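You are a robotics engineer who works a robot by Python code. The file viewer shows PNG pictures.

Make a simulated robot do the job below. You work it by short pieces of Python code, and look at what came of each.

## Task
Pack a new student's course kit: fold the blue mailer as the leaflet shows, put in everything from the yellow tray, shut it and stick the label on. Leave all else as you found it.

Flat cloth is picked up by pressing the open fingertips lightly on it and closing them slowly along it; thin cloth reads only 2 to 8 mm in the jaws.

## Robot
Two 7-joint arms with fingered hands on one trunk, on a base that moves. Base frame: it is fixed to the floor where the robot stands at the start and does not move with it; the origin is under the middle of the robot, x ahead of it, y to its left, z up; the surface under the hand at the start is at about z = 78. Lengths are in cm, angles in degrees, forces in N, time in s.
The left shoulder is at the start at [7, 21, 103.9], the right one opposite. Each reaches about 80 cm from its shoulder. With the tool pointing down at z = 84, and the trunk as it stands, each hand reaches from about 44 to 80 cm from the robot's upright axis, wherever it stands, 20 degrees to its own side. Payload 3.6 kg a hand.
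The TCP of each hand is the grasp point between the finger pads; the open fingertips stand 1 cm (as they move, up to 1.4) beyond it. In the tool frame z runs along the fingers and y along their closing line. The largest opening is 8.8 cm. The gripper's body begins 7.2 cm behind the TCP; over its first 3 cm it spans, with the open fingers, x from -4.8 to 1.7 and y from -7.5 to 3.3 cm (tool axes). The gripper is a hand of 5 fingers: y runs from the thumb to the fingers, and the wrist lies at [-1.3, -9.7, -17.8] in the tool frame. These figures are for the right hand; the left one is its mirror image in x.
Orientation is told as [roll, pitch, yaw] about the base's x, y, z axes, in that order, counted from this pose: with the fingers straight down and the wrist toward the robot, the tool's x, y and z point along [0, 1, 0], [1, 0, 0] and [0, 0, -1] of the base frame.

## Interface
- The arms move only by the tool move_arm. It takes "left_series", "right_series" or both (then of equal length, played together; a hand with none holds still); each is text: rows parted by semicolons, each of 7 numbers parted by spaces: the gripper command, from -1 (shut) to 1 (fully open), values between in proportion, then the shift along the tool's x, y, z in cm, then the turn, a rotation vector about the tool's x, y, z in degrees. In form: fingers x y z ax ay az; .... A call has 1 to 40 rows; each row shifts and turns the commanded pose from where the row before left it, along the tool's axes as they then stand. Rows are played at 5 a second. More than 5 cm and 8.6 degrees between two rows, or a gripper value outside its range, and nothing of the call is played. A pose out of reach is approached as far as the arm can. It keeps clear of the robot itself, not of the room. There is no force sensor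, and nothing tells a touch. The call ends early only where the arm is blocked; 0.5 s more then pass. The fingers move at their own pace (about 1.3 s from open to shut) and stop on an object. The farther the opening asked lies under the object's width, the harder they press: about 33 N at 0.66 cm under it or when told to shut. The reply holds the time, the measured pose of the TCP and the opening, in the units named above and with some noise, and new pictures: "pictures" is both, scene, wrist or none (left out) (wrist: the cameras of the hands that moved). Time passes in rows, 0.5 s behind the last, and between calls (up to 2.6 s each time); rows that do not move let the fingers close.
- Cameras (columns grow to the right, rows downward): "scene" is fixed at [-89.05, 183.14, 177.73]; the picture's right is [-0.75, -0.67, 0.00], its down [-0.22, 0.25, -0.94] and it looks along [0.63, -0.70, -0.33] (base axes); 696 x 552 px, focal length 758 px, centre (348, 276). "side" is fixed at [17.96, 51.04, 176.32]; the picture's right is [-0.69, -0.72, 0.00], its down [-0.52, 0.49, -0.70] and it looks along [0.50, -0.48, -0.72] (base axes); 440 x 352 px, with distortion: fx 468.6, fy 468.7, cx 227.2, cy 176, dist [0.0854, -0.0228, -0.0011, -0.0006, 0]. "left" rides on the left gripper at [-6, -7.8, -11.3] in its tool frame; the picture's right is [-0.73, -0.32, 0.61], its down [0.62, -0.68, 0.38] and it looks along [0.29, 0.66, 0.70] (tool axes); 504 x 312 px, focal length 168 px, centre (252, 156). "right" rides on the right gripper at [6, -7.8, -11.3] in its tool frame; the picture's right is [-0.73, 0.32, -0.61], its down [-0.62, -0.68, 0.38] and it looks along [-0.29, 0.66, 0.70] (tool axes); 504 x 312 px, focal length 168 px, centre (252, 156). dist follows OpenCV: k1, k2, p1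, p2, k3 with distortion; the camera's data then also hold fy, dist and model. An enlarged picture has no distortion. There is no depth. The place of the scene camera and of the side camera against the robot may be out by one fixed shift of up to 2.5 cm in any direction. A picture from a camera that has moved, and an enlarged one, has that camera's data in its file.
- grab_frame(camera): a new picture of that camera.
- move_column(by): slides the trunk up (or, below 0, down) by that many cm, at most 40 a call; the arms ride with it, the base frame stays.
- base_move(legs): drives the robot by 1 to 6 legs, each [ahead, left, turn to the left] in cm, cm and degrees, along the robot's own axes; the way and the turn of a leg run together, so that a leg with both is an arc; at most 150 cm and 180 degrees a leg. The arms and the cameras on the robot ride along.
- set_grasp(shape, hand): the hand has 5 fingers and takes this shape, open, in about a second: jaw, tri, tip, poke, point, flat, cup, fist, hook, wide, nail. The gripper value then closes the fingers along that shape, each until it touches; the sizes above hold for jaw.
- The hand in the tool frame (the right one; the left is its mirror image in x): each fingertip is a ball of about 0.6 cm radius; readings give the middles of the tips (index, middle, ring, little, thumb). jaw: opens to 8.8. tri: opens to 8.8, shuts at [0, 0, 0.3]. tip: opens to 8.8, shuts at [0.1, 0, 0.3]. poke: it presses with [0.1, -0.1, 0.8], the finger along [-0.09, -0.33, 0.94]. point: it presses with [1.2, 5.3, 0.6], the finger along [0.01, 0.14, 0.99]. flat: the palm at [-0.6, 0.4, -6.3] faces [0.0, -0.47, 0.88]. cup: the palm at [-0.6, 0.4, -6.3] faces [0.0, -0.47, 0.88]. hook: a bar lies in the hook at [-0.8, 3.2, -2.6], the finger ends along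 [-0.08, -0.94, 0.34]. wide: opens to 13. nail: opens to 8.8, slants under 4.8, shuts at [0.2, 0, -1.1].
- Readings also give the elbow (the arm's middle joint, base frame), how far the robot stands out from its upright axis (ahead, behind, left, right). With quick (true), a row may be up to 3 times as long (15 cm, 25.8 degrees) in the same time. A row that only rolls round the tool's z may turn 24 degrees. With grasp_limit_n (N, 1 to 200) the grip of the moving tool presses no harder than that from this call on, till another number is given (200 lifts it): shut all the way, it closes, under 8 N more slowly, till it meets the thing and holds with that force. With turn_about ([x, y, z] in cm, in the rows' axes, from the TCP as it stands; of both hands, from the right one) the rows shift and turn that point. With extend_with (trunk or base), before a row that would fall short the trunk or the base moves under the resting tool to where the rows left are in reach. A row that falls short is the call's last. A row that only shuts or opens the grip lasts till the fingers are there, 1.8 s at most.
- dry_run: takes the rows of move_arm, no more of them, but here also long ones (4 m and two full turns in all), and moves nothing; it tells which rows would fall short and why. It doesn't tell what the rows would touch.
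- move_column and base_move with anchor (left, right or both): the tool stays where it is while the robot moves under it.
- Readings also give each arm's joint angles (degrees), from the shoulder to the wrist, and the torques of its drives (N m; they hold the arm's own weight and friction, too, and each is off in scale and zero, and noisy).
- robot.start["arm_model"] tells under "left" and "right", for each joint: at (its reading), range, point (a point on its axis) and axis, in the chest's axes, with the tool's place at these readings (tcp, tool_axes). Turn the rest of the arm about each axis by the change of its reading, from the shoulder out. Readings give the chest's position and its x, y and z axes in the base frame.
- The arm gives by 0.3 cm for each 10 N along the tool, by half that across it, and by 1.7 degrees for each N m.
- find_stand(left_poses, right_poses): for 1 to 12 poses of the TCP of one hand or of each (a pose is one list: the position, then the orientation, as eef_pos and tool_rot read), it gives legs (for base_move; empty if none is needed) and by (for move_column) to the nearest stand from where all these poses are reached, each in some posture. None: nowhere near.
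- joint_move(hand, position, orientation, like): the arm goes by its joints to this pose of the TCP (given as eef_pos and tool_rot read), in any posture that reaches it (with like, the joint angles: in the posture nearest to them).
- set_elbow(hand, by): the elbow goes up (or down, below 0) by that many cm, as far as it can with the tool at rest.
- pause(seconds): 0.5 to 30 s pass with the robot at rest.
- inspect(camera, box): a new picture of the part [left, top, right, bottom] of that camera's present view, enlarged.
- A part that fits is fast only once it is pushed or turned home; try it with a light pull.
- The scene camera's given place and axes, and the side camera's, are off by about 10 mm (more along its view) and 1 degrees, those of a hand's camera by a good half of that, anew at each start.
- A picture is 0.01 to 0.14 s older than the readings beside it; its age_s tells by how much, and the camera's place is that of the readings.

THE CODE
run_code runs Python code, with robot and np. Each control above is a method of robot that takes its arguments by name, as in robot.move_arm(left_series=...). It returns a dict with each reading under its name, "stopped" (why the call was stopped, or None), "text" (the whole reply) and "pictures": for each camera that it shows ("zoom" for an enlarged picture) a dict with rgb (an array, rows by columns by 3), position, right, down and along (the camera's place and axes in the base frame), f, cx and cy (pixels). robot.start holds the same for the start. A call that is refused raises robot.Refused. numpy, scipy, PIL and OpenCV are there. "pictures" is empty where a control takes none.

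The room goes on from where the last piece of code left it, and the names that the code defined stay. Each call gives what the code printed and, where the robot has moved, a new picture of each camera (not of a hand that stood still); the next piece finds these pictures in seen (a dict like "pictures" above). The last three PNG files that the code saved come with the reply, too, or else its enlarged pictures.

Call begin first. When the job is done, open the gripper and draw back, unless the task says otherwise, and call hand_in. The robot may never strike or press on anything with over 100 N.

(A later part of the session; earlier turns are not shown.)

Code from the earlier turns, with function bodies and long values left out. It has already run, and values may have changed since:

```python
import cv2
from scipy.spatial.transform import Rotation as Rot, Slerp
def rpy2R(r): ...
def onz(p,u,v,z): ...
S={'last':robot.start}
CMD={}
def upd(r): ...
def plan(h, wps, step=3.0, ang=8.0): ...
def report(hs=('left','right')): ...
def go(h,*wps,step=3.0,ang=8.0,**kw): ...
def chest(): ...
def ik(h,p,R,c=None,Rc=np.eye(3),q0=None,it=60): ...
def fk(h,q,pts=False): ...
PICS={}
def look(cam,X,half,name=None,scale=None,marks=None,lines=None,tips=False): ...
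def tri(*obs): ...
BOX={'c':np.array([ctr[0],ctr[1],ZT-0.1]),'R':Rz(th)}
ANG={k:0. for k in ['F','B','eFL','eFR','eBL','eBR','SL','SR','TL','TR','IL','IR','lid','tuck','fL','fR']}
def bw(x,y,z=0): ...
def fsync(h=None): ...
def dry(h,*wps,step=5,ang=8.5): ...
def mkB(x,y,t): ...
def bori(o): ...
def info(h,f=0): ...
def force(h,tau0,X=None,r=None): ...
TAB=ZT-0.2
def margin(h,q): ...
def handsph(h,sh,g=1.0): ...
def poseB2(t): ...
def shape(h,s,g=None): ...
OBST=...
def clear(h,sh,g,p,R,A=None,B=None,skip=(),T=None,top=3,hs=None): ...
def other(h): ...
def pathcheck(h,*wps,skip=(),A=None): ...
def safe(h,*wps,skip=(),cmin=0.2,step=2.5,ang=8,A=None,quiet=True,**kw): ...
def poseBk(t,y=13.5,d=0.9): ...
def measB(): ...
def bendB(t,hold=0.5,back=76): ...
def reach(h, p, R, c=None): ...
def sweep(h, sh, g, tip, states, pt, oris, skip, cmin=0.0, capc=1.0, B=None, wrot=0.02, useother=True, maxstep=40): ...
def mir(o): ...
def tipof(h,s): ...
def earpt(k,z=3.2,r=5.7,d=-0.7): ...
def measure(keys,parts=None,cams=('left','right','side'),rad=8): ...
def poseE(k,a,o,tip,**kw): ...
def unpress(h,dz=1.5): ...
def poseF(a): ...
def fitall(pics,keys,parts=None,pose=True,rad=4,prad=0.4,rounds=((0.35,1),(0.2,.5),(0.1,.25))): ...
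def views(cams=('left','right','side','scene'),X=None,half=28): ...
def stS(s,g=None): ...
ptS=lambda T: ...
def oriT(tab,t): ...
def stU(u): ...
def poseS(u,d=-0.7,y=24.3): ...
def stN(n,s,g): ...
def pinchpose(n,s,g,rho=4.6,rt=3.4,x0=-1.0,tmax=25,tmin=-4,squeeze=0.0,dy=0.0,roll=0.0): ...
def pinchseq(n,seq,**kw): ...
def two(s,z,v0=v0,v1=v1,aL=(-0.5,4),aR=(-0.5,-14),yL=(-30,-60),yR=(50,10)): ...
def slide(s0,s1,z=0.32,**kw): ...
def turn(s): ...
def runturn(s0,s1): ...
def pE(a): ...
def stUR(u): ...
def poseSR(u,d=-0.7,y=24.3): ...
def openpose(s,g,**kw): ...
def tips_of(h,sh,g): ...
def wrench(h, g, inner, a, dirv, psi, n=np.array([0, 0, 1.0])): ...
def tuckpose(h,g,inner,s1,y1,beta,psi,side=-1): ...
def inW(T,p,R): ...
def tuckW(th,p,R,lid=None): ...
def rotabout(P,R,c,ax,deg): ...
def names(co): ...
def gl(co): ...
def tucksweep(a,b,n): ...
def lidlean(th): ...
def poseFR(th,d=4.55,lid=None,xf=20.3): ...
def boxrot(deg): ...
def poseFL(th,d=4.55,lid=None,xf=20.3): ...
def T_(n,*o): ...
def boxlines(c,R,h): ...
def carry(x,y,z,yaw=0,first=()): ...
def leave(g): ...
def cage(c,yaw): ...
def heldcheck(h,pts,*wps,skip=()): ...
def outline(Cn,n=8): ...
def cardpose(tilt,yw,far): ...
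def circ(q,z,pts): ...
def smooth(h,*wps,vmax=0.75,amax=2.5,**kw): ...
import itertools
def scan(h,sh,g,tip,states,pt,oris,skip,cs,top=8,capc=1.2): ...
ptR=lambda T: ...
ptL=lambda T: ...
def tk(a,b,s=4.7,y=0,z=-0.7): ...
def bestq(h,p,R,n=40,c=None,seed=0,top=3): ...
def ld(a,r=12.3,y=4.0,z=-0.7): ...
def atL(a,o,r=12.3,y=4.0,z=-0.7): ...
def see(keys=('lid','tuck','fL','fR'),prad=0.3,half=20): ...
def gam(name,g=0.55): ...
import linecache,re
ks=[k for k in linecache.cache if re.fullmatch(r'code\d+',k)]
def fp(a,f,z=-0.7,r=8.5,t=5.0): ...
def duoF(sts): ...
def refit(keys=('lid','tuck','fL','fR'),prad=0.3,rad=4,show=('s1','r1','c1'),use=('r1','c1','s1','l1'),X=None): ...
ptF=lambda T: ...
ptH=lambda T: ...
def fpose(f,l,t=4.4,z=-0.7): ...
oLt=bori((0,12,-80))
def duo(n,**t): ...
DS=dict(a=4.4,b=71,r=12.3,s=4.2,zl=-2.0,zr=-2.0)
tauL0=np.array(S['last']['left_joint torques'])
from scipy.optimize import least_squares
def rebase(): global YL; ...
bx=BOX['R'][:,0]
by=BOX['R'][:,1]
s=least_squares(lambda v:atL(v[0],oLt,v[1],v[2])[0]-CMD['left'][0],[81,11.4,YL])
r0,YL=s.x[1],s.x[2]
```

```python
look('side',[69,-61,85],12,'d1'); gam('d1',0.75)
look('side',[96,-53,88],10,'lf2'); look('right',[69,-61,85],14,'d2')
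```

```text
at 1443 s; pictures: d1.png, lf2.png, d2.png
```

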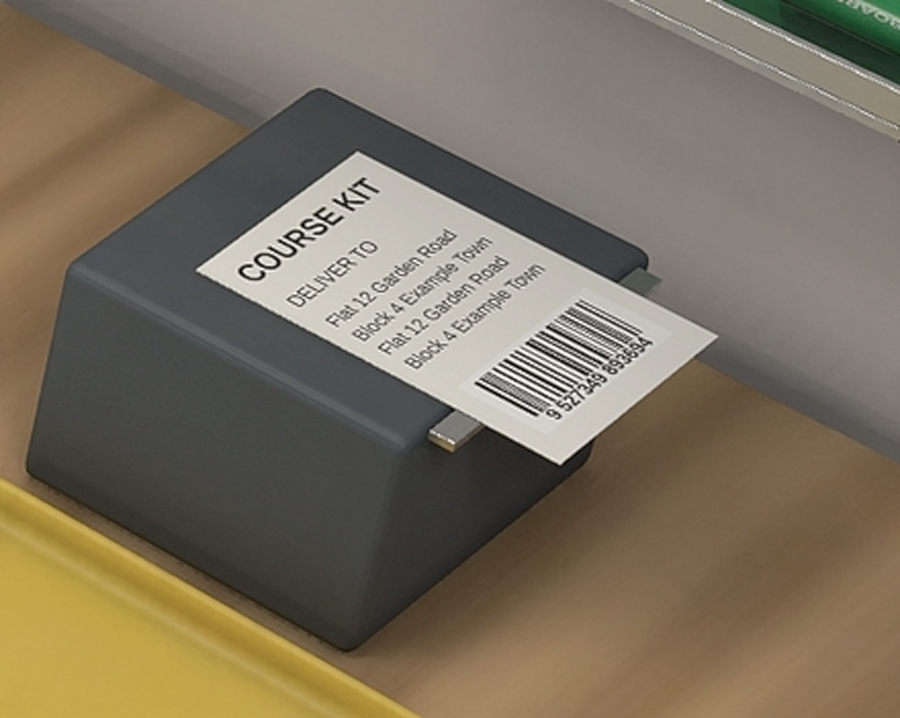

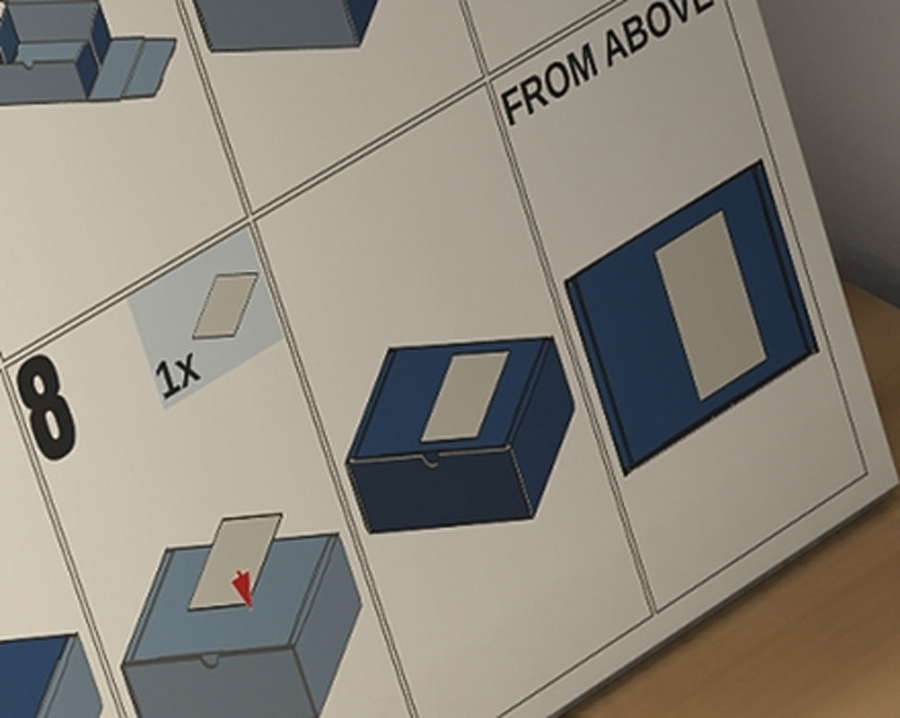

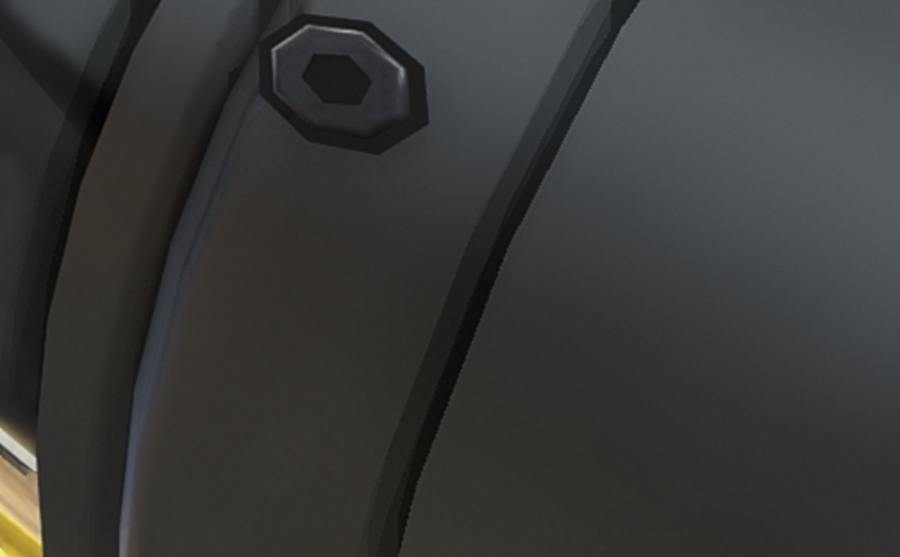

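```python
Hh=cv2.getPerspectiveTransform(np.float32([(566,281),(762,160),(818,351),(626,474)]),np.float32([(7.3,10.9),(7.3,-10.9),(-7.3,-10.9),(-7.3,10.9)]))
Lb=cv2.perspectiveTransform(np.float32([[(655,251),(722,209),(767,358),(702,401)]]),Hh)[0]; print(Lb,Lb.mean(0))
for z in (84,85,86):
    c4=np.array([onz(PICS['d1'],u,v,z) for u,v in [(358,152),(196,270),(560,463),(718,336)]]); print(z,c4[:,:2].round(2).tolist(),np.linalg.norm(c4-np.roll(c4,1,0),axis=1).round(2))
print([onz(PICS['d1'],u,v,TAB).round(1) for u,v in [(28,472),(348,651),(590,452)]])
look('side',[70,-68,92],25,'w1'); look('scene',[45,-70,92],50,'w2')
```

```text
[[ 5.72  1.82]
 [ 5.75 -5.69]
 [-5.63 -5.76]
 [-5.73  1.67]] [ 0.03 -1.99]
84 [[76.73, -68.19], [76.67, -60.45], [65.09, -60.56], [65.16, -68.26]] [11.57  7.73 11.58  7.69]
85 [[76.08, -66.9], [76.03, -59.25], [64.57, -59.35], [64.63, -66.97]] [11.45  7.65 11.46  7.61]
86 [[75.43, -65.61], [75.38, -58.04], [64.05, -58.15], [64.11, -65.68]] [11.33  7.57 11.33  7.53]
[array([ 78.2, -56.5,  78.2]), array([ 67.6, -56.7,  78.2]), array([ 67.8, -68.6,  78.2])]
at 1443 s; pictures: w1.png, w2.png
```

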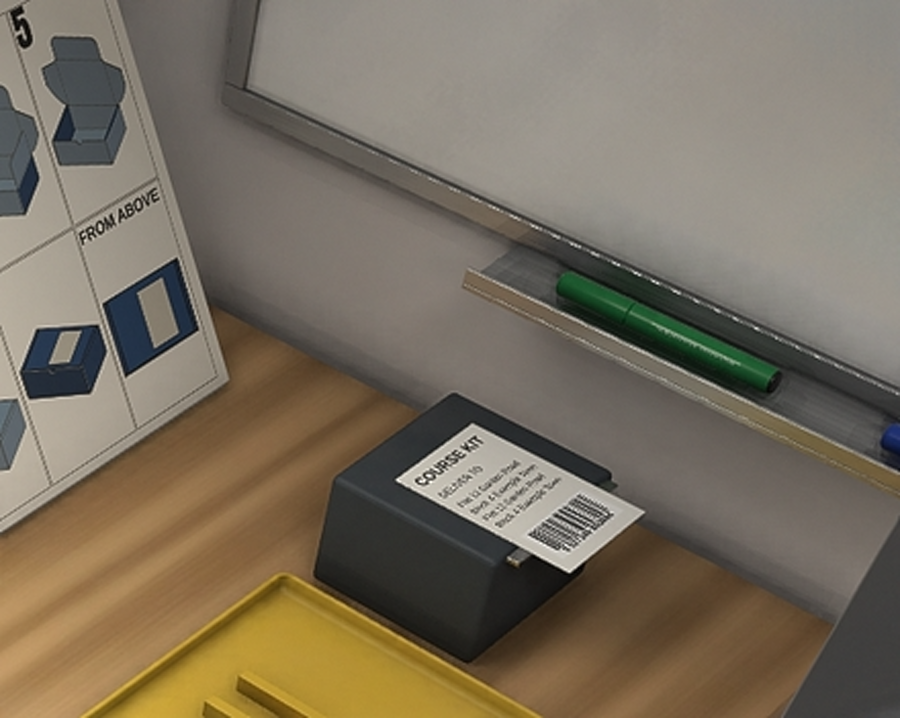

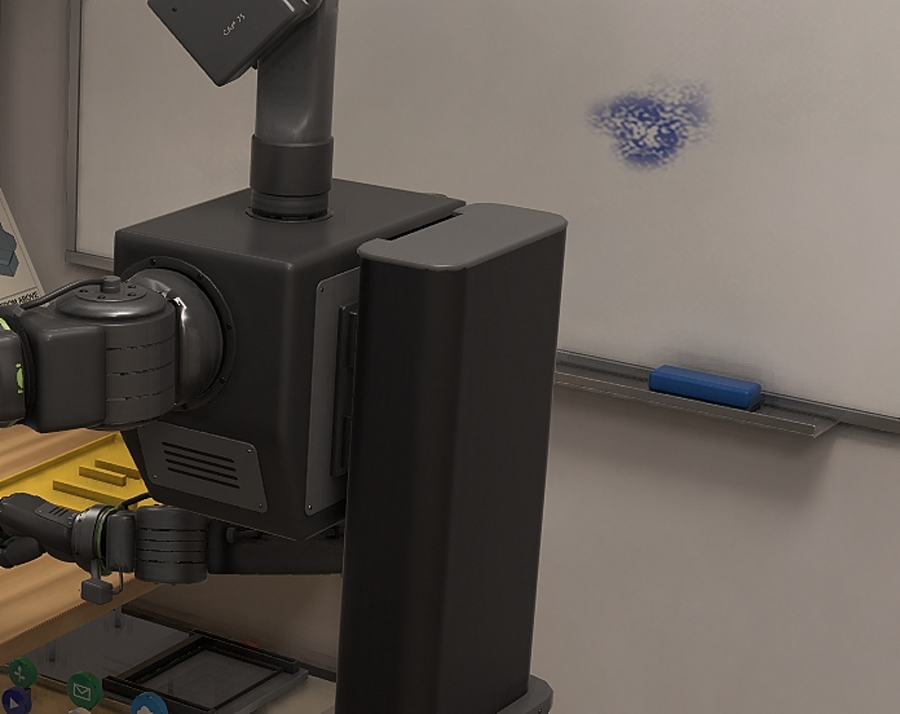

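```python
def ray(q,u,v): d=np.array(q['along'])+np.array(q['right'])*(u-q['cx'])/q['f']+np.array(q['down'])*(v-q['cy'])/q['f']; return np.array(q['position'],float),d
def xline(o1,o2):
    (p1,d1),(p2,d2)=ray(PICS[o1[0]],*o1[1:]),ray(PICS[o2[0]],*o2[1:])
    t=np.linalg.solve(np.array([d1[1:],-d2[1:]]).T,(p2-p1)[1:]); return (p1+t[0]*d1).round(1),(p2+t[1]*d2).round(1)
print('lip top',xline(('w1',468,271),('w2',815,426)),xline(('w1',899,470),('w2',556,373)))
print('lip bottom',xline(('w1',464,288),('w2',814,437)))
print('board corner',tri(('w1',224,103),('w2',66,263)))
print('table edge',[onz(PICS['w1'],u,v,TAB).round(1) for u,v in [(215,308),(830,620)]])
print(S['last']['stands out'],S['last']['robot x, y, heading'],S['last']['chest position'])
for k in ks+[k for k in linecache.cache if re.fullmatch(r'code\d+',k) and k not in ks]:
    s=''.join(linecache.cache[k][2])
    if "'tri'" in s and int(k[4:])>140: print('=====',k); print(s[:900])
```

```text
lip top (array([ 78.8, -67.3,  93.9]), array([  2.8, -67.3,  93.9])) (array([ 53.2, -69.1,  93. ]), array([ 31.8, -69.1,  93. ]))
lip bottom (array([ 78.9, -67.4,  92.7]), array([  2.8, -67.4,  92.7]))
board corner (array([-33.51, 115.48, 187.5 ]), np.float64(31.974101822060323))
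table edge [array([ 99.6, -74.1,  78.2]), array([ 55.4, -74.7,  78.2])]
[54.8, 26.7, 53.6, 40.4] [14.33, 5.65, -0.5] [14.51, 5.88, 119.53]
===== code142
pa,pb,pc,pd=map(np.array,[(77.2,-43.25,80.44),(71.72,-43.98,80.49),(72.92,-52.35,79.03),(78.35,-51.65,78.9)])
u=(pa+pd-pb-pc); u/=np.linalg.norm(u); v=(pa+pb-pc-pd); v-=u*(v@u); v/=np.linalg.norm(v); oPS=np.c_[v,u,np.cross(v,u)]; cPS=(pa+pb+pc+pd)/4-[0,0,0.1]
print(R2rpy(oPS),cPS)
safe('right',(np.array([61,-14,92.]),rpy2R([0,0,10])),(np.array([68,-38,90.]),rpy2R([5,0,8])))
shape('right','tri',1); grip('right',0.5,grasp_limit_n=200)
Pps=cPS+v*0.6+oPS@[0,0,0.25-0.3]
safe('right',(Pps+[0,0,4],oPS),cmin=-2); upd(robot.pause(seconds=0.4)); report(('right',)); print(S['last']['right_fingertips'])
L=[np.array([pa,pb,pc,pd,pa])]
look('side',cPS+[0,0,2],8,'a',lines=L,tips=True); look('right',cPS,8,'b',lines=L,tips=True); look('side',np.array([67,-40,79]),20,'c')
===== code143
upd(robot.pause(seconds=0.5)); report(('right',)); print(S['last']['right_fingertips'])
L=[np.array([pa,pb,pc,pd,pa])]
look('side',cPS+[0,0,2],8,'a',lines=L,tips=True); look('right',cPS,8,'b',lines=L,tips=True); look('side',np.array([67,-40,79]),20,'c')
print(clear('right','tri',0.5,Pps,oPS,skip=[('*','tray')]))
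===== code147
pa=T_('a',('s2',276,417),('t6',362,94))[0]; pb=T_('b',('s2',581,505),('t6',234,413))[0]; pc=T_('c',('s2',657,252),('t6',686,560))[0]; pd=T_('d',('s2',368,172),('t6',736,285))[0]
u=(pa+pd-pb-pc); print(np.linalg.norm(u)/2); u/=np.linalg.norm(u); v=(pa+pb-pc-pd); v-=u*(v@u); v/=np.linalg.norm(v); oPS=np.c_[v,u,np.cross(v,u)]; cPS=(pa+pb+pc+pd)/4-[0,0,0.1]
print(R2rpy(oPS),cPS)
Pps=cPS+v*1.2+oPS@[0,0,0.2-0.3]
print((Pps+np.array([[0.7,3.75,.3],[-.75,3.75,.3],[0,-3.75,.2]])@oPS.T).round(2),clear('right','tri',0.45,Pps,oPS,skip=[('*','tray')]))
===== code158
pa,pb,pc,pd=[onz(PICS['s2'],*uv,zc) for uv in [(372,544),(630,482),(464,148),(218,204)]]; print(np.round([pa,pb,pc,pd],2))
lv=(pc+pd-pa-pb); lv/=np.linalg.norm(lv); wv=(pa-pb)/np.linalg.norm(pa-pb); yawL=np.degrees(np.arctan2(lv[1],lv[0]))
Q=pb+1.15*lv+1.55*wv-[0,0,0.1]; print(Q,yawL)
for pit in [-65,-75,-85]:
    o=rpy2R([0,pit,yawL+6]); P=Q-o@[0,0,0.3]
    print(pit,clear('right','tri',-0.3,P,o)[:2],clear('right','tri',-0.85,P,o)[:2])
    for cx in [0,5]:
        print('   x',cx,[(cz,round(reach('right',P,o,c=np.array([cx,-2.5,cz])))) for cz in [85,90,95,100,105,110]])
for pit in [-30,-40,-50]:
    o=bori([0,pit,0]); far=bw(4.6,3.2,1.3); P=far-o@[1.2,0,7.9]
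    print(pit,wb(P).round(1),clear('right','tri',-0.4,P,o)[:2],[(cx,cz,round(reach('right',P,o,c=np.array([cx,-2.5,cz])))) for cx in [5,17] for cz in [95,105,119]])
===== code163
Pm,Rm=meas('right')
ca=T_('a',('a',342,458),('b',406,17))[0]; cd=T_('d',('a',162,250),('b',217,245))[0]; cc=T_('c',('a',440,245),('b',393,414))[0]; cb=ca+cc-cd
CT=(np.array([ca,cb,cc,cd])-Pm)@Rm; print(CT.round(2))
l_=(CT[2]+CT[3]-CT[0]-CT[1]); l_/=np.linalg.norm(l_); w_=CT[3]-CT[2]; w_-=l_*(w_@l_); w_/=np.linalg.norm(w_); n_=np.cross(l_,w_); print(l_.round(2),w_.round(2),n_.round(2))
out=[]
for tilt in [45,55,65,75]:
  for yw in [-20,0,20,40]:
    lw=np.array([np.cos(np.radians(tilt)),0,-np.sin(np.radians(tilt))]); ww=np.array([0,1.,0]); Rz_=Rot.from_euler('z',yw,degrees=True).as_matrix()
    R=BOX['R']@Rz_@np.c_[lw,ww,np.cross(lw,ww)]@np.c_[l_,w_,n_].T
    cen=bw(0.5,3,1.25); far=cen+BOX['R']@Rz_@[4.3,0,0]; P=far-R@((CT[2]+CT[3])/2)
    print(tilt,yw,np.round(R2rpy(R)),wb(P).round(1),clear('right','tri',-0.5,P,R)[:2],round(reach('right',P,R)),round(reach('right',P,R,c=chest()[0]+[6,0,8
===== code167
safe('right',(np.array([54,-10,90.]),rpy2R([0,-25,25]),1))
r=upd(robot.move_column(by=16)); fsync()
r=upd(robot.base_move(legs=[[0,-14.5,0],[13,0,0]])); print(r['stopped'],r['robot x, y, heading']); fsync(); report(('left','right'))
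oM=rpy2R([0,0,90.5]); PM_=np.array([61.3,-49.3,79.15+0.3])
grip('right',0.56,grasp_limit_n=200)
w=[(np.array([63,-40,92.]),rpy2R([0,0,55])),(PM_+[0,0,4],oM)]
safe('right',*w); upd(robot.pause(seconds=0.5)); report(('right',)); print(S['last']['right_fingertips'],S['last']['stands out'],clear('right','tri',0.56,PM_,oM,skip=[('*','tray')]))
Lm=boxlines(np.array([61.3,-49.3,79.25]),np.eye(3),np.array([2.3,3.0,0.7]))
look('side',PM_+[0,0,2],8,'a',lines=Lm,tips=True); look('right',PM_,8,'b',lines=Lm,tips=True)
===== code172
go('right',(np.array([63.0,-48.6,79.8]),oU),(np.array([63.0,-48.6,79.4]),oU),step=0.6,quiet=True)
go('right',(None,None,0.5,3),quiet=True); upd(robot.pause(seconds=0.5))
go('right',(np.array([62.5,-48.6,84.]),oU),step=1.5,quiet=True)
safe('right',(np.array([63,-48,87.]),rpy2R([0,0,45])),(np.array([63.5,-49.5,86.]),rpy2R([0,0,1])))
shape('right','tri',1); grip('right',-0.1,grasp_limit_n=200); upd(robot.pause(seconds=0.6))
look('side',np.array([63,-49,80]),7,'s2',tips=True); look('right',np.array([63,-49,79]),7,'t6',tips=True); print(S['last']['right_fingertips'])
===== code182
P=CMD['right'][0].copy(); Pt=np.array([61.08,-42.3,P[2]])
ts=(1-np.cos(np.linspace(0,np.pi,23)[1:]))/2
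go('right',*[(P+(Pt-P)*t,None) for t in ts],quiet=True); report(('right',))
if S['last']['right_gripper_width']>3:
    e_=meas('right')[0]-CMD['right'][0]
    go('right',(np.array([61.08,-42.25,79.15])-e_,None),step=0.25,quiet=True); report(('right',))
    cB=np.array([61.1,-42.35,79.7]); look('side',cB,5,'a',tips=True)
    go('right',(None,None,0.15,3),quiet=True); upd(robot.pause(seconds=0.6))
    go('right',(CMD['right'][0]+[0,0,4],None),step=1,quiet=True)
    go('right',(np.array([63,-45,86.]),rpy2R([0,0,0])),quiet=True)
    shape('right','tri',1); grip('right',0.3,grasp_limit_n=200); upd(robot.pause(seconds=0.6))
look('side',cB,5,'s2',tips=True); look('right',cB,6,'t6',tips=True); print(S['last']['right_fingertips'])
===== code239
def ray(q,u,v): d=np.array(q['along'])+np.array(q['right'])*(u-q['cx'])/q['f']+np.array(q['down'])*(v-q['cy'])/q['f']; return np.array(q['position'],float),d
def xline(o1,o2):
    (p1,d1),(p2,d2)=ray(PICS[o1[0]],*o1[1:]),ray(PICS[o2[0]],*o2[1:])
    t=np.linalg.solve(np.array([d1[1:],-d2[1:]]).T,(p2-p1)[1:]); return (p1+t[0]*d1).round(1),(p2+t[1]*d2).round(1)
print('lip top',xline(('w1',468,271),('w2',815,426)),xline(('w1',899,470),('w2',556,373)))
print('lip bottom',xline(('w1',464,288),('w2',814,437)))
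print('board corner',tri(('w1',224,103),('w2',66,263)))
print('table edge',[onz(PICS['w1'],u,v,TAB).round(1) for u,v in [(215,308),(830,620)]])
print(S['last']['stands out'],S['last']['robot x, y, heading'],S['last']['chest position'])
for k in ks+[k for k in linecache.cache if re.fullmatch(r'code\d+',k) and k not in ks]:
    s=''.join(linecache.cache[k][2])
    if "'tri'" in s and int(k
at 1443 s; pictures: none, as the robot has not moved
```

```python
OBST['pen']=([0,-80,92.2],[80,-66.6,97]); OBST['wall']=([-100,-90,0],[120,-73,200]); OBST['disp']=([67.2,-69,70],[78.8,-56.3,85.1])
OBST['tray']=([55,-54.5,70],[80.3,-25.3,79.8]); OBST['ribs']=([58,-52,70],[80.3,-28,81.4])
print([onz(PICS['d1'],u,v,85.1).round(2) for u,v in [(452,444),(429,431),(660,281),(641,268),(410,440)]])
hT={g:handsph('right','tri',g) for g in (-0.3,-0.95)}
out=[]
for yy in (-61.3,-62.2,-63.1):
  for o in itertools.product([-10,0,10],[-60,-65,-70,-75],[-25,-15,-8,0]):
    R=rpy2R((0,o[1],o[2]))@Rot.from_euler('z',o[0],degrees=True).as_matrix(); P=np.array([65.6,yy,85.2])-R@[0,0,0.3]
    c=min(clear('right',None,None,P,R,hs=hT[g],skip=[('t4 f4 t0 f0 t1 f1','disp')])[0] for g in hT)
    if o[0]==0: out.append((yy,o,c))
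for t in out: print(t)
```

```text
[array([ 66.91, -57.86,  85.1 ]), array([ 67.64, -57.88,  85.1 ]), array([ 66.98, -67.78,  85.1 ]), array([ 67.65, -67.91,  85.1 ]), array([ 67.77, -57.21,  85.1 ])]
(-61.3, (0, -60, -25), (2.98, 'cam', 'tray'))
(-61.3, (0, -60, -15), (2.64, 'palm', 'pen'))
(-61.3, (0, -60, -8), (1.93, 'palm', 'pen'))
(-61.3, (0, -60, 0), (1.26, 'palm', 'pen'))
(-61.3, (0, -65, -25), (1.64, 'cam', 'tray'))
(-61.3, (0, -65, -15), (2.43, 'cam', 'tray'))
(-61.3, (0, -65, -8), (2.32, 'palm', 'pen'))
(-61.3, (0, -65, 0), (1.68, 'palm', 'pen'))
(-61.3, (0, -70, -25), (0.31, 'cam', 'tray'))
(-61.3, (0, -70, -15), (1.31, 'cam', 'tray'))
(-61.3, (0, -70, -8), (2.01, 'cam', 'table'))
(-61.3, (0, -70, 0), (2.17, 'palm', 'pen'))
(-61.3, (0, -75, -25), (-1.0, 'cam', 'tray'))
(-61.3, (0, -75, -15), (0.36, 'cam', 'tray'))
(-61.3, (0, -75, -8), (0.67, 'cam', 'table'))
(-61.3, (0, -75, 0), (1.03, 'wrist', 'table'))
(-62.2, (0, -60, -25), (2.92, 'palm', 'pen'))
(-62.2, (0, -60, -15), (1.86, 'palm', 'pen'))
(-62.2, (0, -60, -8), (1.24, 'palm', 'pen'))
(-62.2, (0, -60, 0), (0.76, 'palm', 'pen'))
(-62.2, (0, -65, -25), (1.64, 'cam', 'tray'))
(-62.2, (0, -65, -15), (2.29, 'palm', 'pen'))
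(-62.2, (0, -65, -8), (1.7, 'palm', 'pen'))
(-62.2, (0, -65, 0), (1.27, 'palm', 'pen'))
(-62.2, (0, -70, -25), (0.31, 'cam', 'tray'))
(-62.2, (0, -70, -15), (1.31, 'cam', 'tray'))
(-62.2, (0, -70, -8), (2.01, 'cam', 'table'))
(-62.2, (0, -70, 0), (1.83, 'palm', 'pen'))
(-62.2, (0, -75, -25), (-1.0, 'cam', 'tray'))
(-62.2, (0, -75, -15), (0.36, 'cam', 'tray'))
(-62.2, (0, -75, -8), (0.67, 'cam', 'table'))
(-62.2, (0, -75, 0), (1.03, 'wrist', 'table'))
(-63.1, (0, -60, -25), (2.12, 'palm', 'pen'))
(-63.1, (0, -60, -15), (1.18, 'palm', 'pen'))
(-63.1, (0, -60, -8), (0.75, 'palm', 'pen'))
(-63.1, (0, -60, 0), (0.61, 'palm', 'pen'))
(-63.1, (0, -65, -25), (1.64, 'cam', 'tray'))
(-63.1, (0, -65, -15), (1.68, 'palm', 'pen'))
(-63.1, (0, -65, -8), (1.28, 'palm', 'pen'))
(-63.1, (0, -65, 0), (1.16, 'palm', 'pen'))
(-63.1, (0, -70, -25), (0.31, 'cam', 'tray'))
(-63.1, (0, -70, -15), (1.31, 'cam', 'tray'))
(-63.1, (0, -70, -8), (1.85, 'palm', 'pen'))
(-63.1, (0, -70, 0), (1.66, 'palm', 'pen'))
(-63.1, (0, -75, -25), (-1.0, 'cam', 'tray'))
(-63.1, (0, -75, -15), (0.36, 'cam', 'tray'))
(-63.1, (0, -75, -8), (0.67, 'cam', 'table'))
(-63.1, (0, -75, 0), (1.03, 'wrist', 'table'))
at 1443 s; pictures: none, as the robot has not moved
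```

```python
ANG.update(lid=90.3,tuck=90,fL=88,fR=94)
oG=rpy2R((0,-68,-10)); PG=np.array([65.6,-62.2,85.2])-oG@[0,0,0.3]
for c in ([9,-20,113],[9,-22,119],[5,-22,108],[9,-26,113]):
    print(c,round(reach('right',PG,oG,c=np.array(c,float))),bestq('right',PG,oG,n=20,c=c,top=1))
safe('left',([62,28,103],(0,0,-60)))
safe('right',([58,-8,96],(0,-50,8)))
r=upd(robot.base_move(legs=[[-6,0,0],[0,-27,0]])); print(r['stopped'],r['robot x, y, heading'],r['stands out']); fsync(); report(('left','right')); print(r['right_elbow'])
```

```text
[9, -20, 113] 59 [(50, array([ -4.,  44., -10.,  91.,  78.,  31., -36.]), array([ 17., -62.,  90.]))]
[9, -22, 119] 49 [(41, array([  0.,  40., -20.,  80.,  70.,  40., -28.]), array([ 19., -62.,  95.]))]
[5, -22, 108] 69 [(50, array([  3.,  36.,  -4.,  94.,  89.,  18., -55.]), array([ 16., -61.,  83.]))]
[9, -26, 113] 63 [(47, array([ -5.,  33.,  -8.,  97.,  80.,  27., -50.]), array([ 17., -64.,  87.]))]
path left (9.9, 't0', 'SL', '1/13') other hand (21.0, 'f0', 't0')
dry left 2 ok
path right (5.84, 't0', 'F', '1/22') other hand (25.3, 't0', 't0')
dry right 3 ok
None [8.34, -20.95, -0.3] [53.0, 26.7, 55.8, 49.0]
left pos [ 55.78   0.98 103.36] rpy [  0.3   0.2 -59.9] w 0.27 err [ 0.   -0.01  0.  ] aerr 0.0 q [94, 70, -91, 113, 104, -56, -20]
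right pos [ 51.94 -34.92  96.  ] rpy [  0.1 -50.2   7.7] w 8.06 err [ 0.   -0.01  0.  ] aerr 0.0 q [-4, 46, -40, 140, -46, -52, 73]
[15.33, -62.67, 96.67]
at 1450 s; pictures: scene, right, left, side
```

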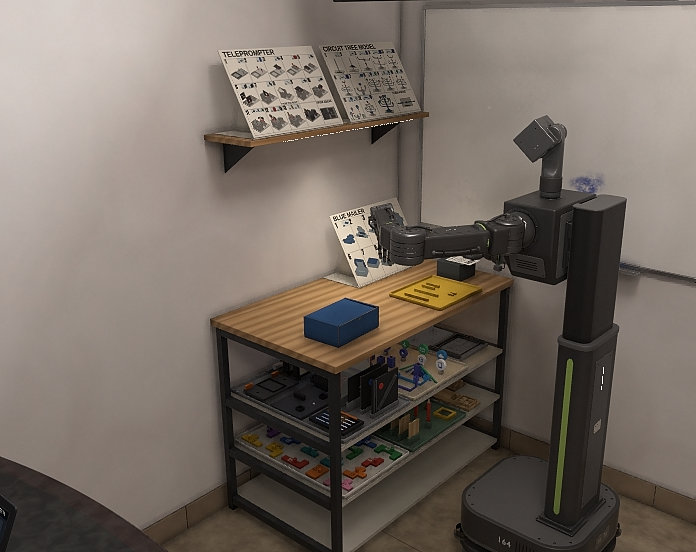

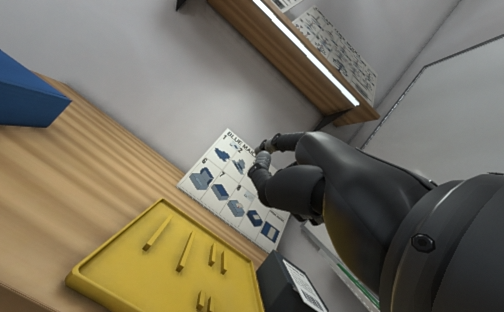

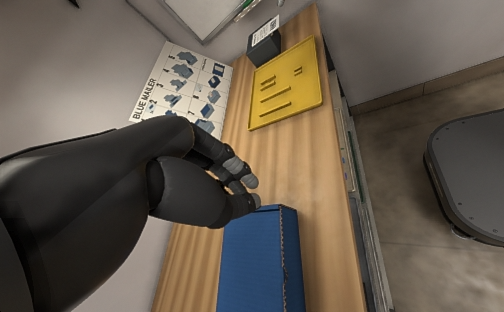

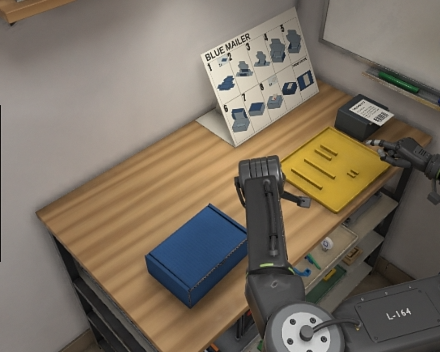

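```python
print(S['last']['right_joint torques'])
r=upd(robot.base_move(legs=[[0,14,0]])); print(r['stopped'],r['robot x, y, heading'],r['stands out'],r['right_elbow'],r['right_joint torques']); fsync()
PICS['w2old']=PICS['w2']; PICS['w1old']=PICS['w1']
look('side',[70,-68,92],25,'w1'); look('scene',[45,-70,92],50,'w2')
```

```text
[4.3, 3.55, 2.63, 3.64, -0.74, 0.11, 0.05]
None [8.29, -7.33, 0.1] [53.0, 26.7, 55.7, 49.0] [15.87, -49.01, 96.56] [4.39, 3.59, 2.69, 3.63, -0.74, 0.1, 0.08]
at 1453 s; pictures: scene, right, left, side, w1.png, w2.png
```

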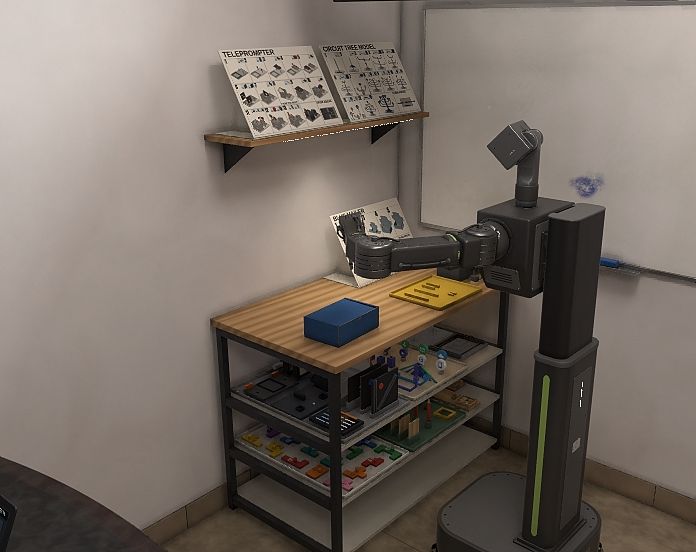

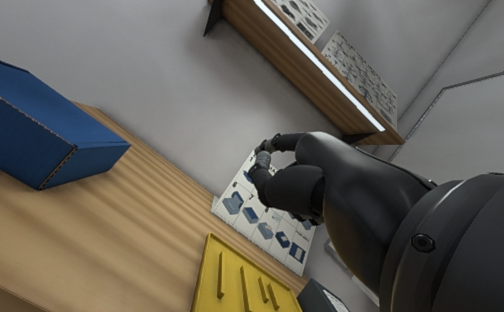

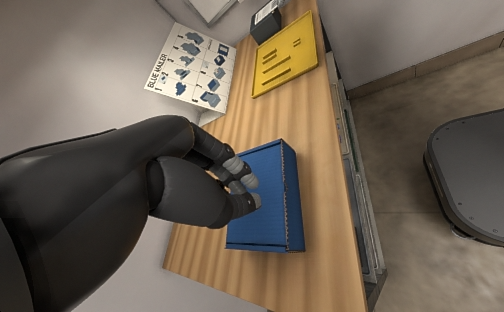

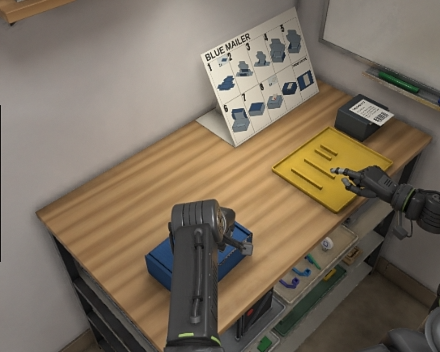

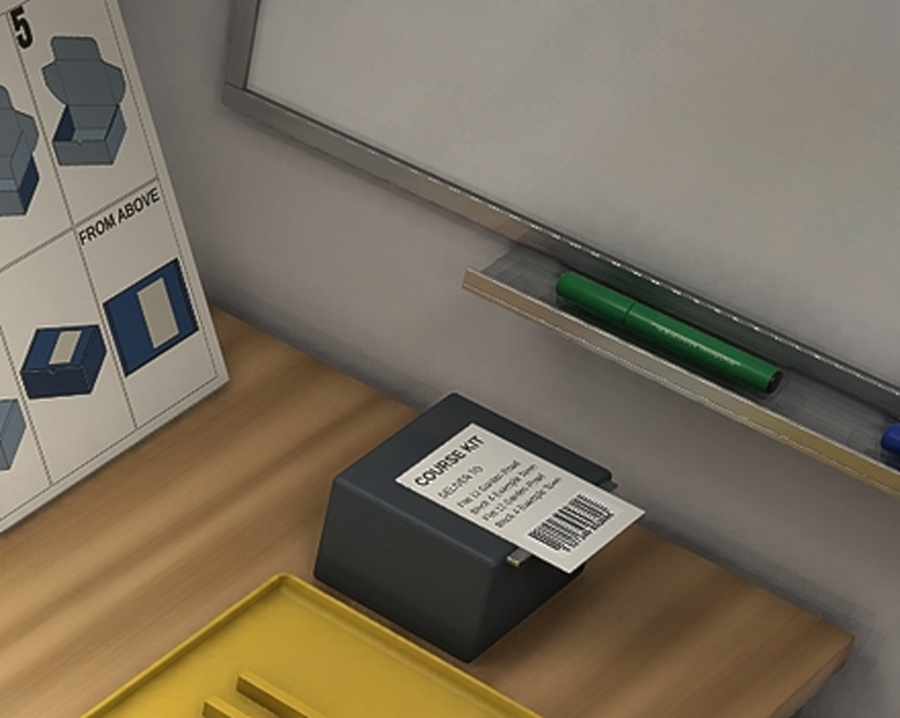

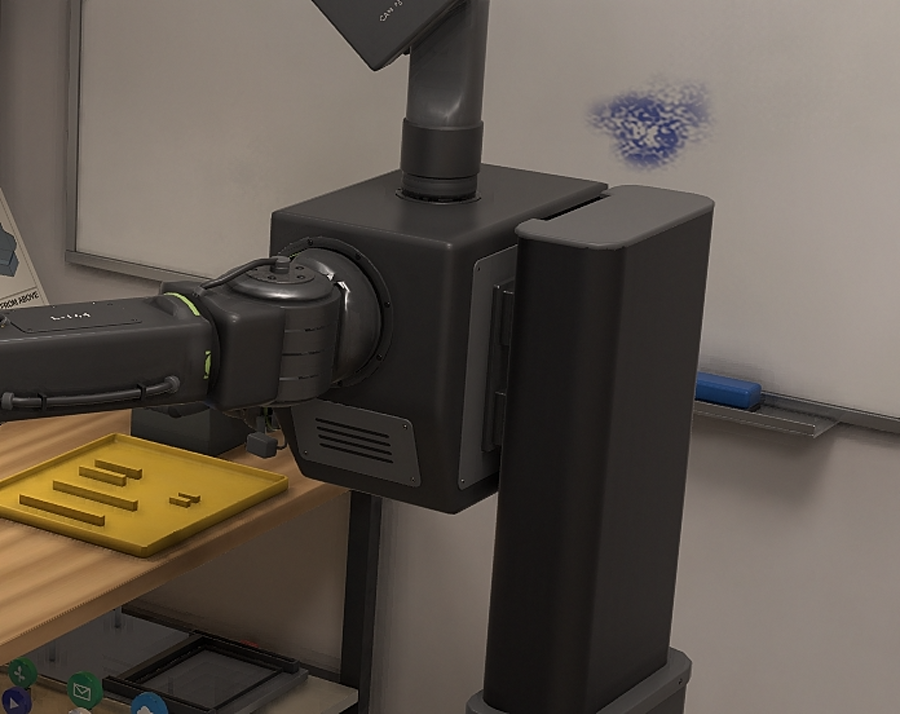

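```python
print(chest()[0])
for c in ([8.4,-7.2,119.5],[8.4,-7.2,112],[12,-10,112],[12,-10,119]):
    print(c,round(reach('right',PG,oG,c=np.array(c,float)))); 
    for t in bestq('right',PG,oG,n=25,c=c,top=3): print('    ',t)
def elb(h,poses):
    q=np.array(S['last'][h+'_joint angles'],float); c,Rc=chest(); out=[]
    for p,R in poses:
        q,e=ik(h,p,R,q0=q); out.append((c+Rc@fk(h,q,True)[2][3]).round(0).tolist()+[round(margin(h,q))])
    return out
w=[([56,-40,94],(0,-58,0)),([58,-55,88],(0,-68,-10)),(PG-[4,0,0],oG),(PG,oG)]
print(elb('right',plan('right',w,4,8)[0])); dry('right',*w)
```

```text
[  8.58  -7.28 119.45]
[8.4, -7.2, 119.5] 32
     (34, array([ 19.,  19.,  43.,  48., -51.,  47.,  51.]), array([ 26., -40.,  93.]))
     (34, array([ 15.,  49., -30.,  48.,  54.,  47.,   8.]), array([ 23., -50., 100.]))
     (32, array([  18.,   20.,   41.,   48.,  132.,  -46., -130.]), array([ 26., -40.,  93.]))
[8.4, -7.2, 112] 48
     (45, array([  5.,  57., -18.,  69.,  64.,  36.,  -2.]), array([ 19., -53.,  95.]))
     (42, array([ 13.,  19.,  39.,  69., -59.,  34.,  70.]), array([ 24., -40.,  85.]))
     (42, array([  6.,  60., -24.,  69.,  70.,  39.,  -4.]), array([ 20., -54.,  96.]))
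[12, -10, 112] 52
     (43, array([ -9.,  58., -10.,  82.,  73.,  38., -13.]), array([ 19., -57.,  95.]))
     (40, array([ -8.,  61., -15.,  83.,  78.,  41., -15.]), array([ 19., -58.,  96.]))
     (37, array([  5.,  14.,  41.,  82., -64.,  32.,  76.]), array([ 24., -40.,  83.]))
[12, -10, 119] 39
     (35, array([ 10.,  12.,  45.,  66., -56.,  43.,  59.]), array([ 26., -39.,  90.]))
     (35, array([  0.,  52., -22.,  66.,  62.,  46.,  -4.]), array([ 22., -54.,  99.]))
     (33, array([  2.,  54., -26.,  66.,  66.,  48.,  -5.]), array([ 22., -55., 100.]))
[[15.0, -51.0, 99.0, 6], [14.0, -53.0, 101.0, 9], [13.0, -54.0, 102.0, 13], [12.0, -55.0, 104.0, 17], [12.0, -55.0, 104.0, 22], [11.0, -55.0, 104.0, 28], [11.0, -54.0, 103.0, 34], [12.0, -54.0, 103.0, 26], [12.0, -54.0, 102.0, 19], [13.0, -53.0, 102.0, 12], [15.0, -53.0, 101.0, 5], [18.0, -54.0, 103.0, 0], [22.0, -55.0, 105.0, 0], [25.0, -54.0, 105.0, 0]]
dry right 11 ok
at 1453 s; pictures: scene, side
```

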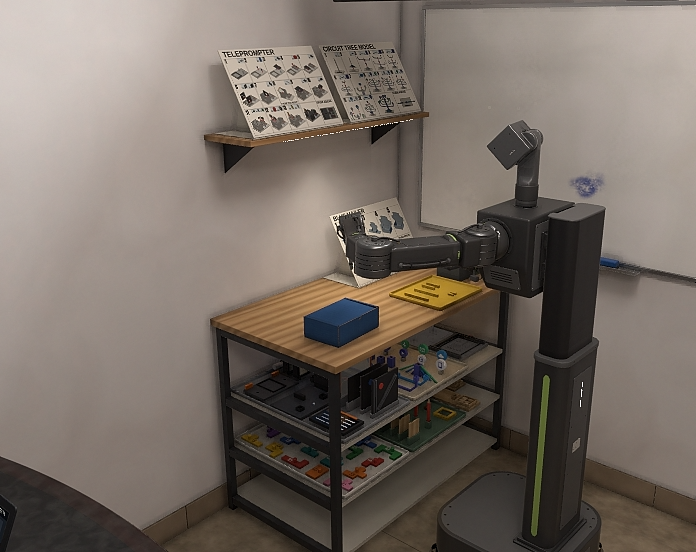

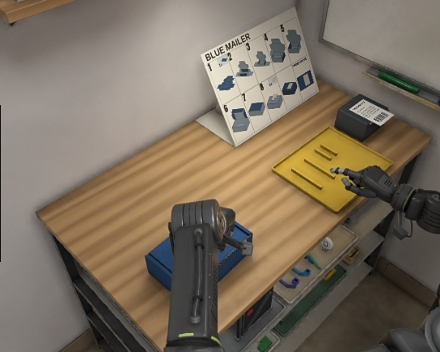

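```python
r=upd(robot.move_column(by=-7)); fsync(); 
go('right',(CMD['right'][0]+[0,-4,5],None),quiet=True)
shape('right','tri',1); upd(robot.pause(seconds=0.8)); go('right',(None,None,-0.3,5),quiet=True,grasp_limit_n=200)
w=[([55,-40,92],(0,-62,-5)),([57,-56,89],(0,-68,-10))]
dry('right',*w,(PG-[4,0,0],oG),(PG,oG))
safe('right',*w,cmin=1.0); upd(robot.pause(seconds=0.5)); report(('right',)); print(S['last']['right_elbow'],S['last']['stands out'],S['last']['right_fingertips'])
look('right',[69,-63,86],16,'d2'); look('side',[66,-61,85],14,'d1',tips=True); look('right',[68,-68,92],20,'d3')
```

```text
EXTRA {'right hand out of reach, approached as far as the arm can': 'row 2 (row 2: joint 4 at its end (1 is at the shoulder); short by 1.0 cm and 0.0 degrees)'}
STOPPED: None
right pos [ 51.97 -23.1   91.4 ] rpy [  0.2 -50.1   7.8] w 8.06 err [ 0.1   1.96 -2.61] aerr 0.2 q [-5, 51, -35, 144, -41, -53, 73]
Traceback (most recent call last):
  File "code244", line 2, in <module>
    go('right',(CMD['right'][0]+[0,-4,5],None),quiet=True)
    ~~^^^^^^^^^^^^^^^^^^^^^^^^^^^^^^^^^^^^^^^^^^^^^^^^^^^^
  File "code5", line 62, in go
    return play(L=t,**kw) if h=='left' else play(Rr=t,**kw)
                                            ~~~~^^^^^^^^^^^
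  File "code10", line 20, in play
    raise RuntimeError('move ended early')
RuntimeError: move ended early
at 1456 s; pictures: scene, right, left, side
```

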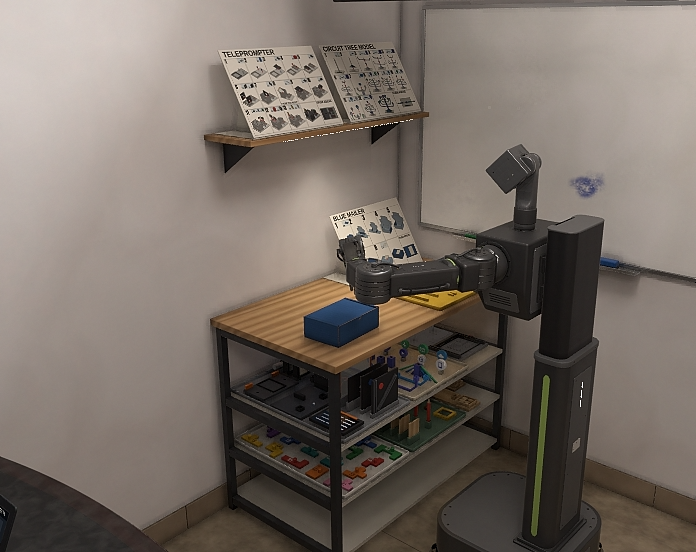

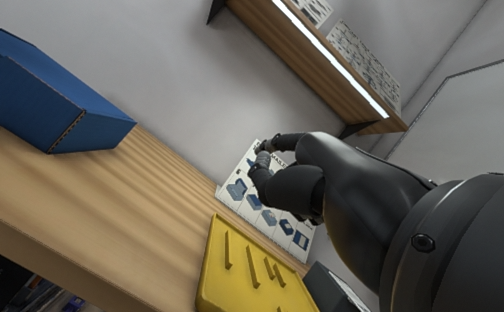

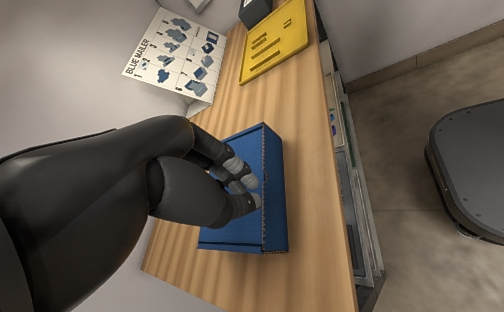

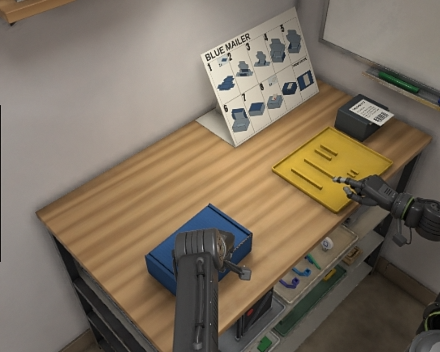

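```python
fsync()
safe('right',([58,-28,92],(0,-55,3)),cmin=1.0)
shape('right','tri',1); upd(robot.pause(seconds=0.8)); go('right',(None,None,-0.3,5),quiet=True,grasp_limit_n=200)
w=[([57,-42,91],(0,-62,-5)),([57,-56,89],(0,-68,-10))]
dry('right',*w,(PG-[4,0,0],oG),(PG,oG))
safe('right',*w,cmin=1.0); upd(robot.pause(seconds=0.5)); report(('right',)); print(S['last']['right_elbow'],S['last']['stands out'],S['last']['right_fingertips'])
look('right',[69,-63,86],16,'d2'); look('side',[66,-61,85],14,'d1',tips=True); look('right',[68,-68,92],20,'d3')
```

```text
path right (11.9, 'f1', 'ribs', '12/12') other hand (33.6, 't0', 'palm')
dry right 2 ok
dry right 9 ok
path right (5.63, 't4', 'ribs', '38/42') other hand (37.3, 'cam', 'palm')
dry right 6 ok
right pos [ 57.04 -55.92  89.23] rpy [ -0.2 -68.   -9.6] w 3.03 err [0.04 0.08 0.23] aerr 0.2 q [-32, 62, 5, 102, -94, -41, 153]
[10.2, -55.45, 98.77] [52.9, 26.7, 55.5, 55.1] [[0.64, 2.18, 0.29], [-0.69, 2.08, 0.39], [-2.04, -0.6, -4.6], [-3.0, -0.62, -5.24], [-0.02, -2.18, 0.25]]
at 1468 s; pictures: scene, right, side, d2.png, d1.png, d3.png
```

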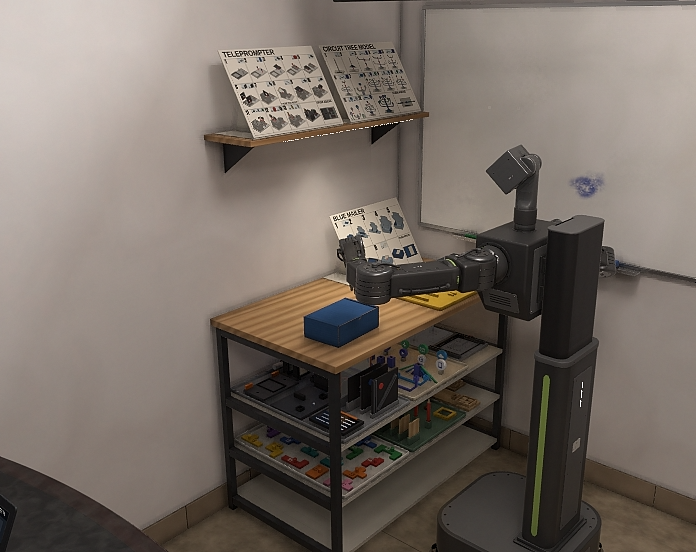

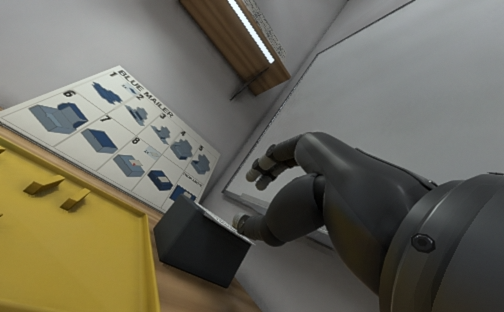

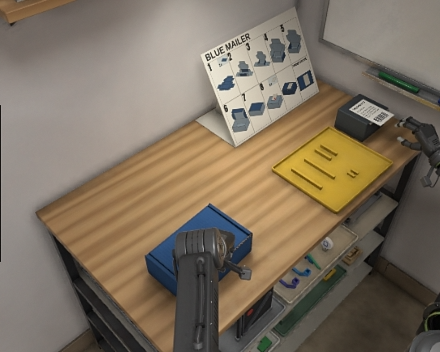

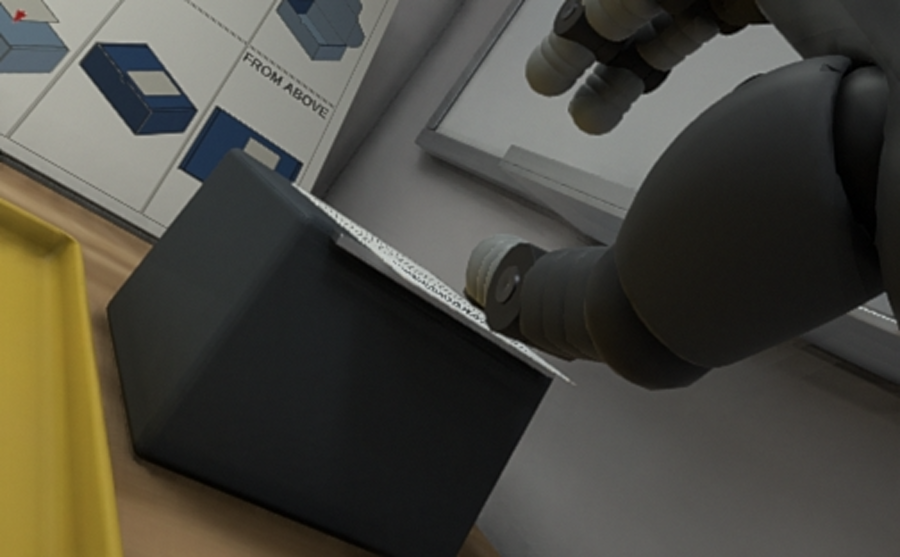

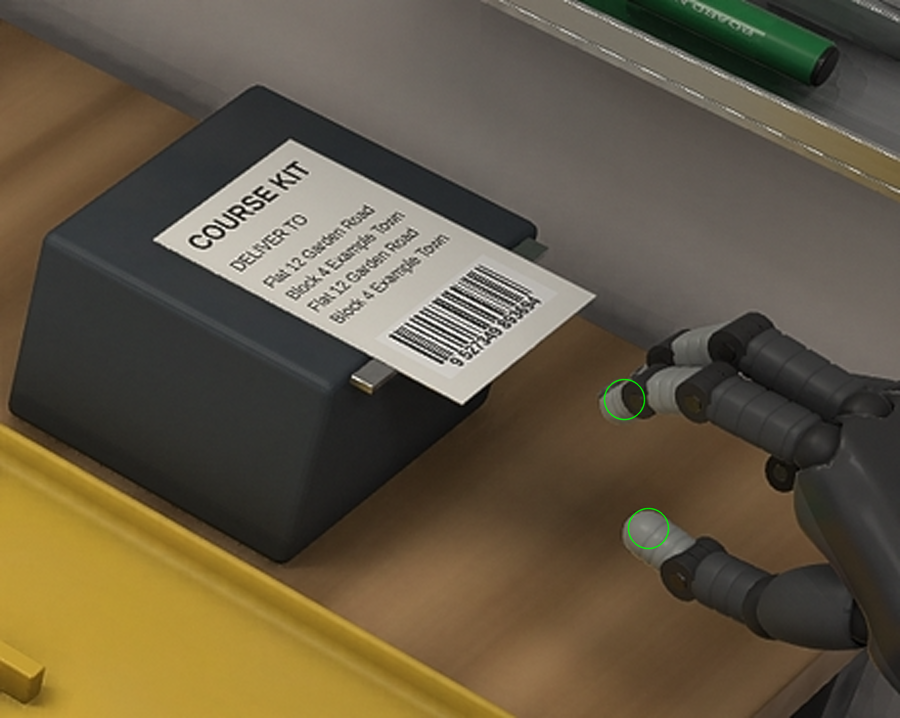

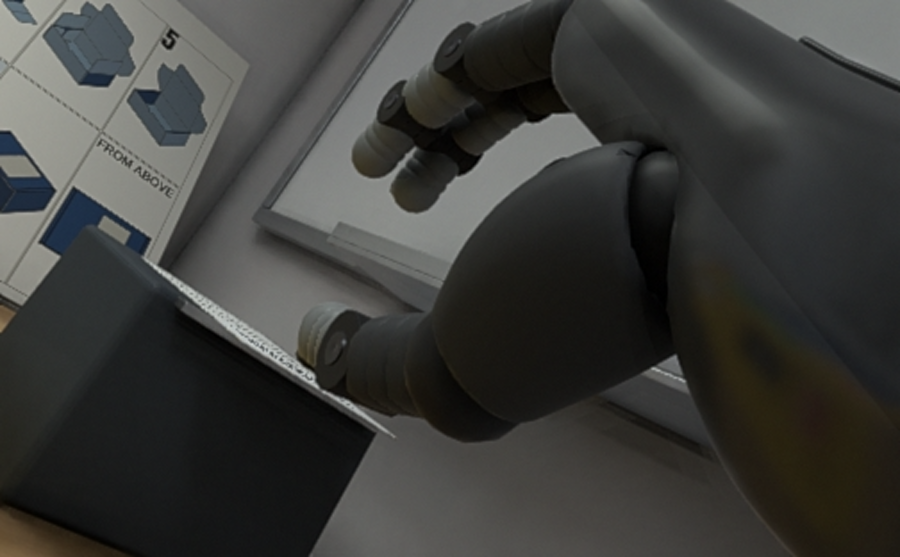

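```python
A1,e=tri(('d1',597,296),('d2',576,385)); print('FR',A1,e)
A2,e=tri(('d1',153,239),('d2',292,183)); print('BL',A2,e)
print('pen lip',tri(('w1',468,271),('d2',512,146)),tri(('w1',464,288),('d2',503,162)))
print('board corner',tri(('w1',224,103),('d2',416,141)))
for z in (85.0,85.2): print([onz(PICS['d1'],u,v,z).round(2) for u,v in [(291,139),(153,239),(462,404),(597,296)]])
safe('right',(PG-[3.6,-0.5,-0.2],oG),cmin=1.0); upd(robot.pause(seconds=0.5)); report(('right',)); print(S['last']['right_elbow'],S['last']['stands out'])
look('right',[65,-62,85],8,'d2',tips=True); look('side',[65,-61,86],10,'d1',tips=True)
```

```text
FR [-46.46  82.33 143.76] 74.08226731330224
BL [ 164.31 -128.51   44.7 ] 57.707491763050044
pen lip (array([ 146.24, -142.96,   65.9 ]), np.float64(49.97854796895712)) (array([ 153.03, -149.52,   61.67]), np.float64(53.20903991596714))
board corner (array([ 242.98, -196.51,   46.68]), np.float64(80.33499872543162))
[array([ 76.09, -66.93,  85.  ]), array([ 76.05, -59.27,  85.  ]), array([ 64.55, -59.33,  85.  ]), array([ 64.6 , -66.97,  85.  ])]
[array([ 75.96, -66.67,  85.2 ]), array([ 75.92, -59.03,  85.2 ]), array([ 64.45, -59.09,  85.2 ]), array([ 64.5 , -66.72,  85.2 ])]
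path right (2.33, 'palm', 'pen', '12/12') other hand (61.6, 'cam', 'palm')
dry right 2 ok
right pos [ 61.78 -61.77  85.57] rpy [ -0.2 -68.   -9.6] w 3.03 err [ 0.05 -0.12  0.06] aerr 0.2 q [-7, 61, -14, 78, -108, -41, 173]
[15.97, -54.99, 97.04] [55.7, 26.7, 55.5, 58.7]
at 1470 s; pictures: scene, right, side, d2.png, d1.png
```

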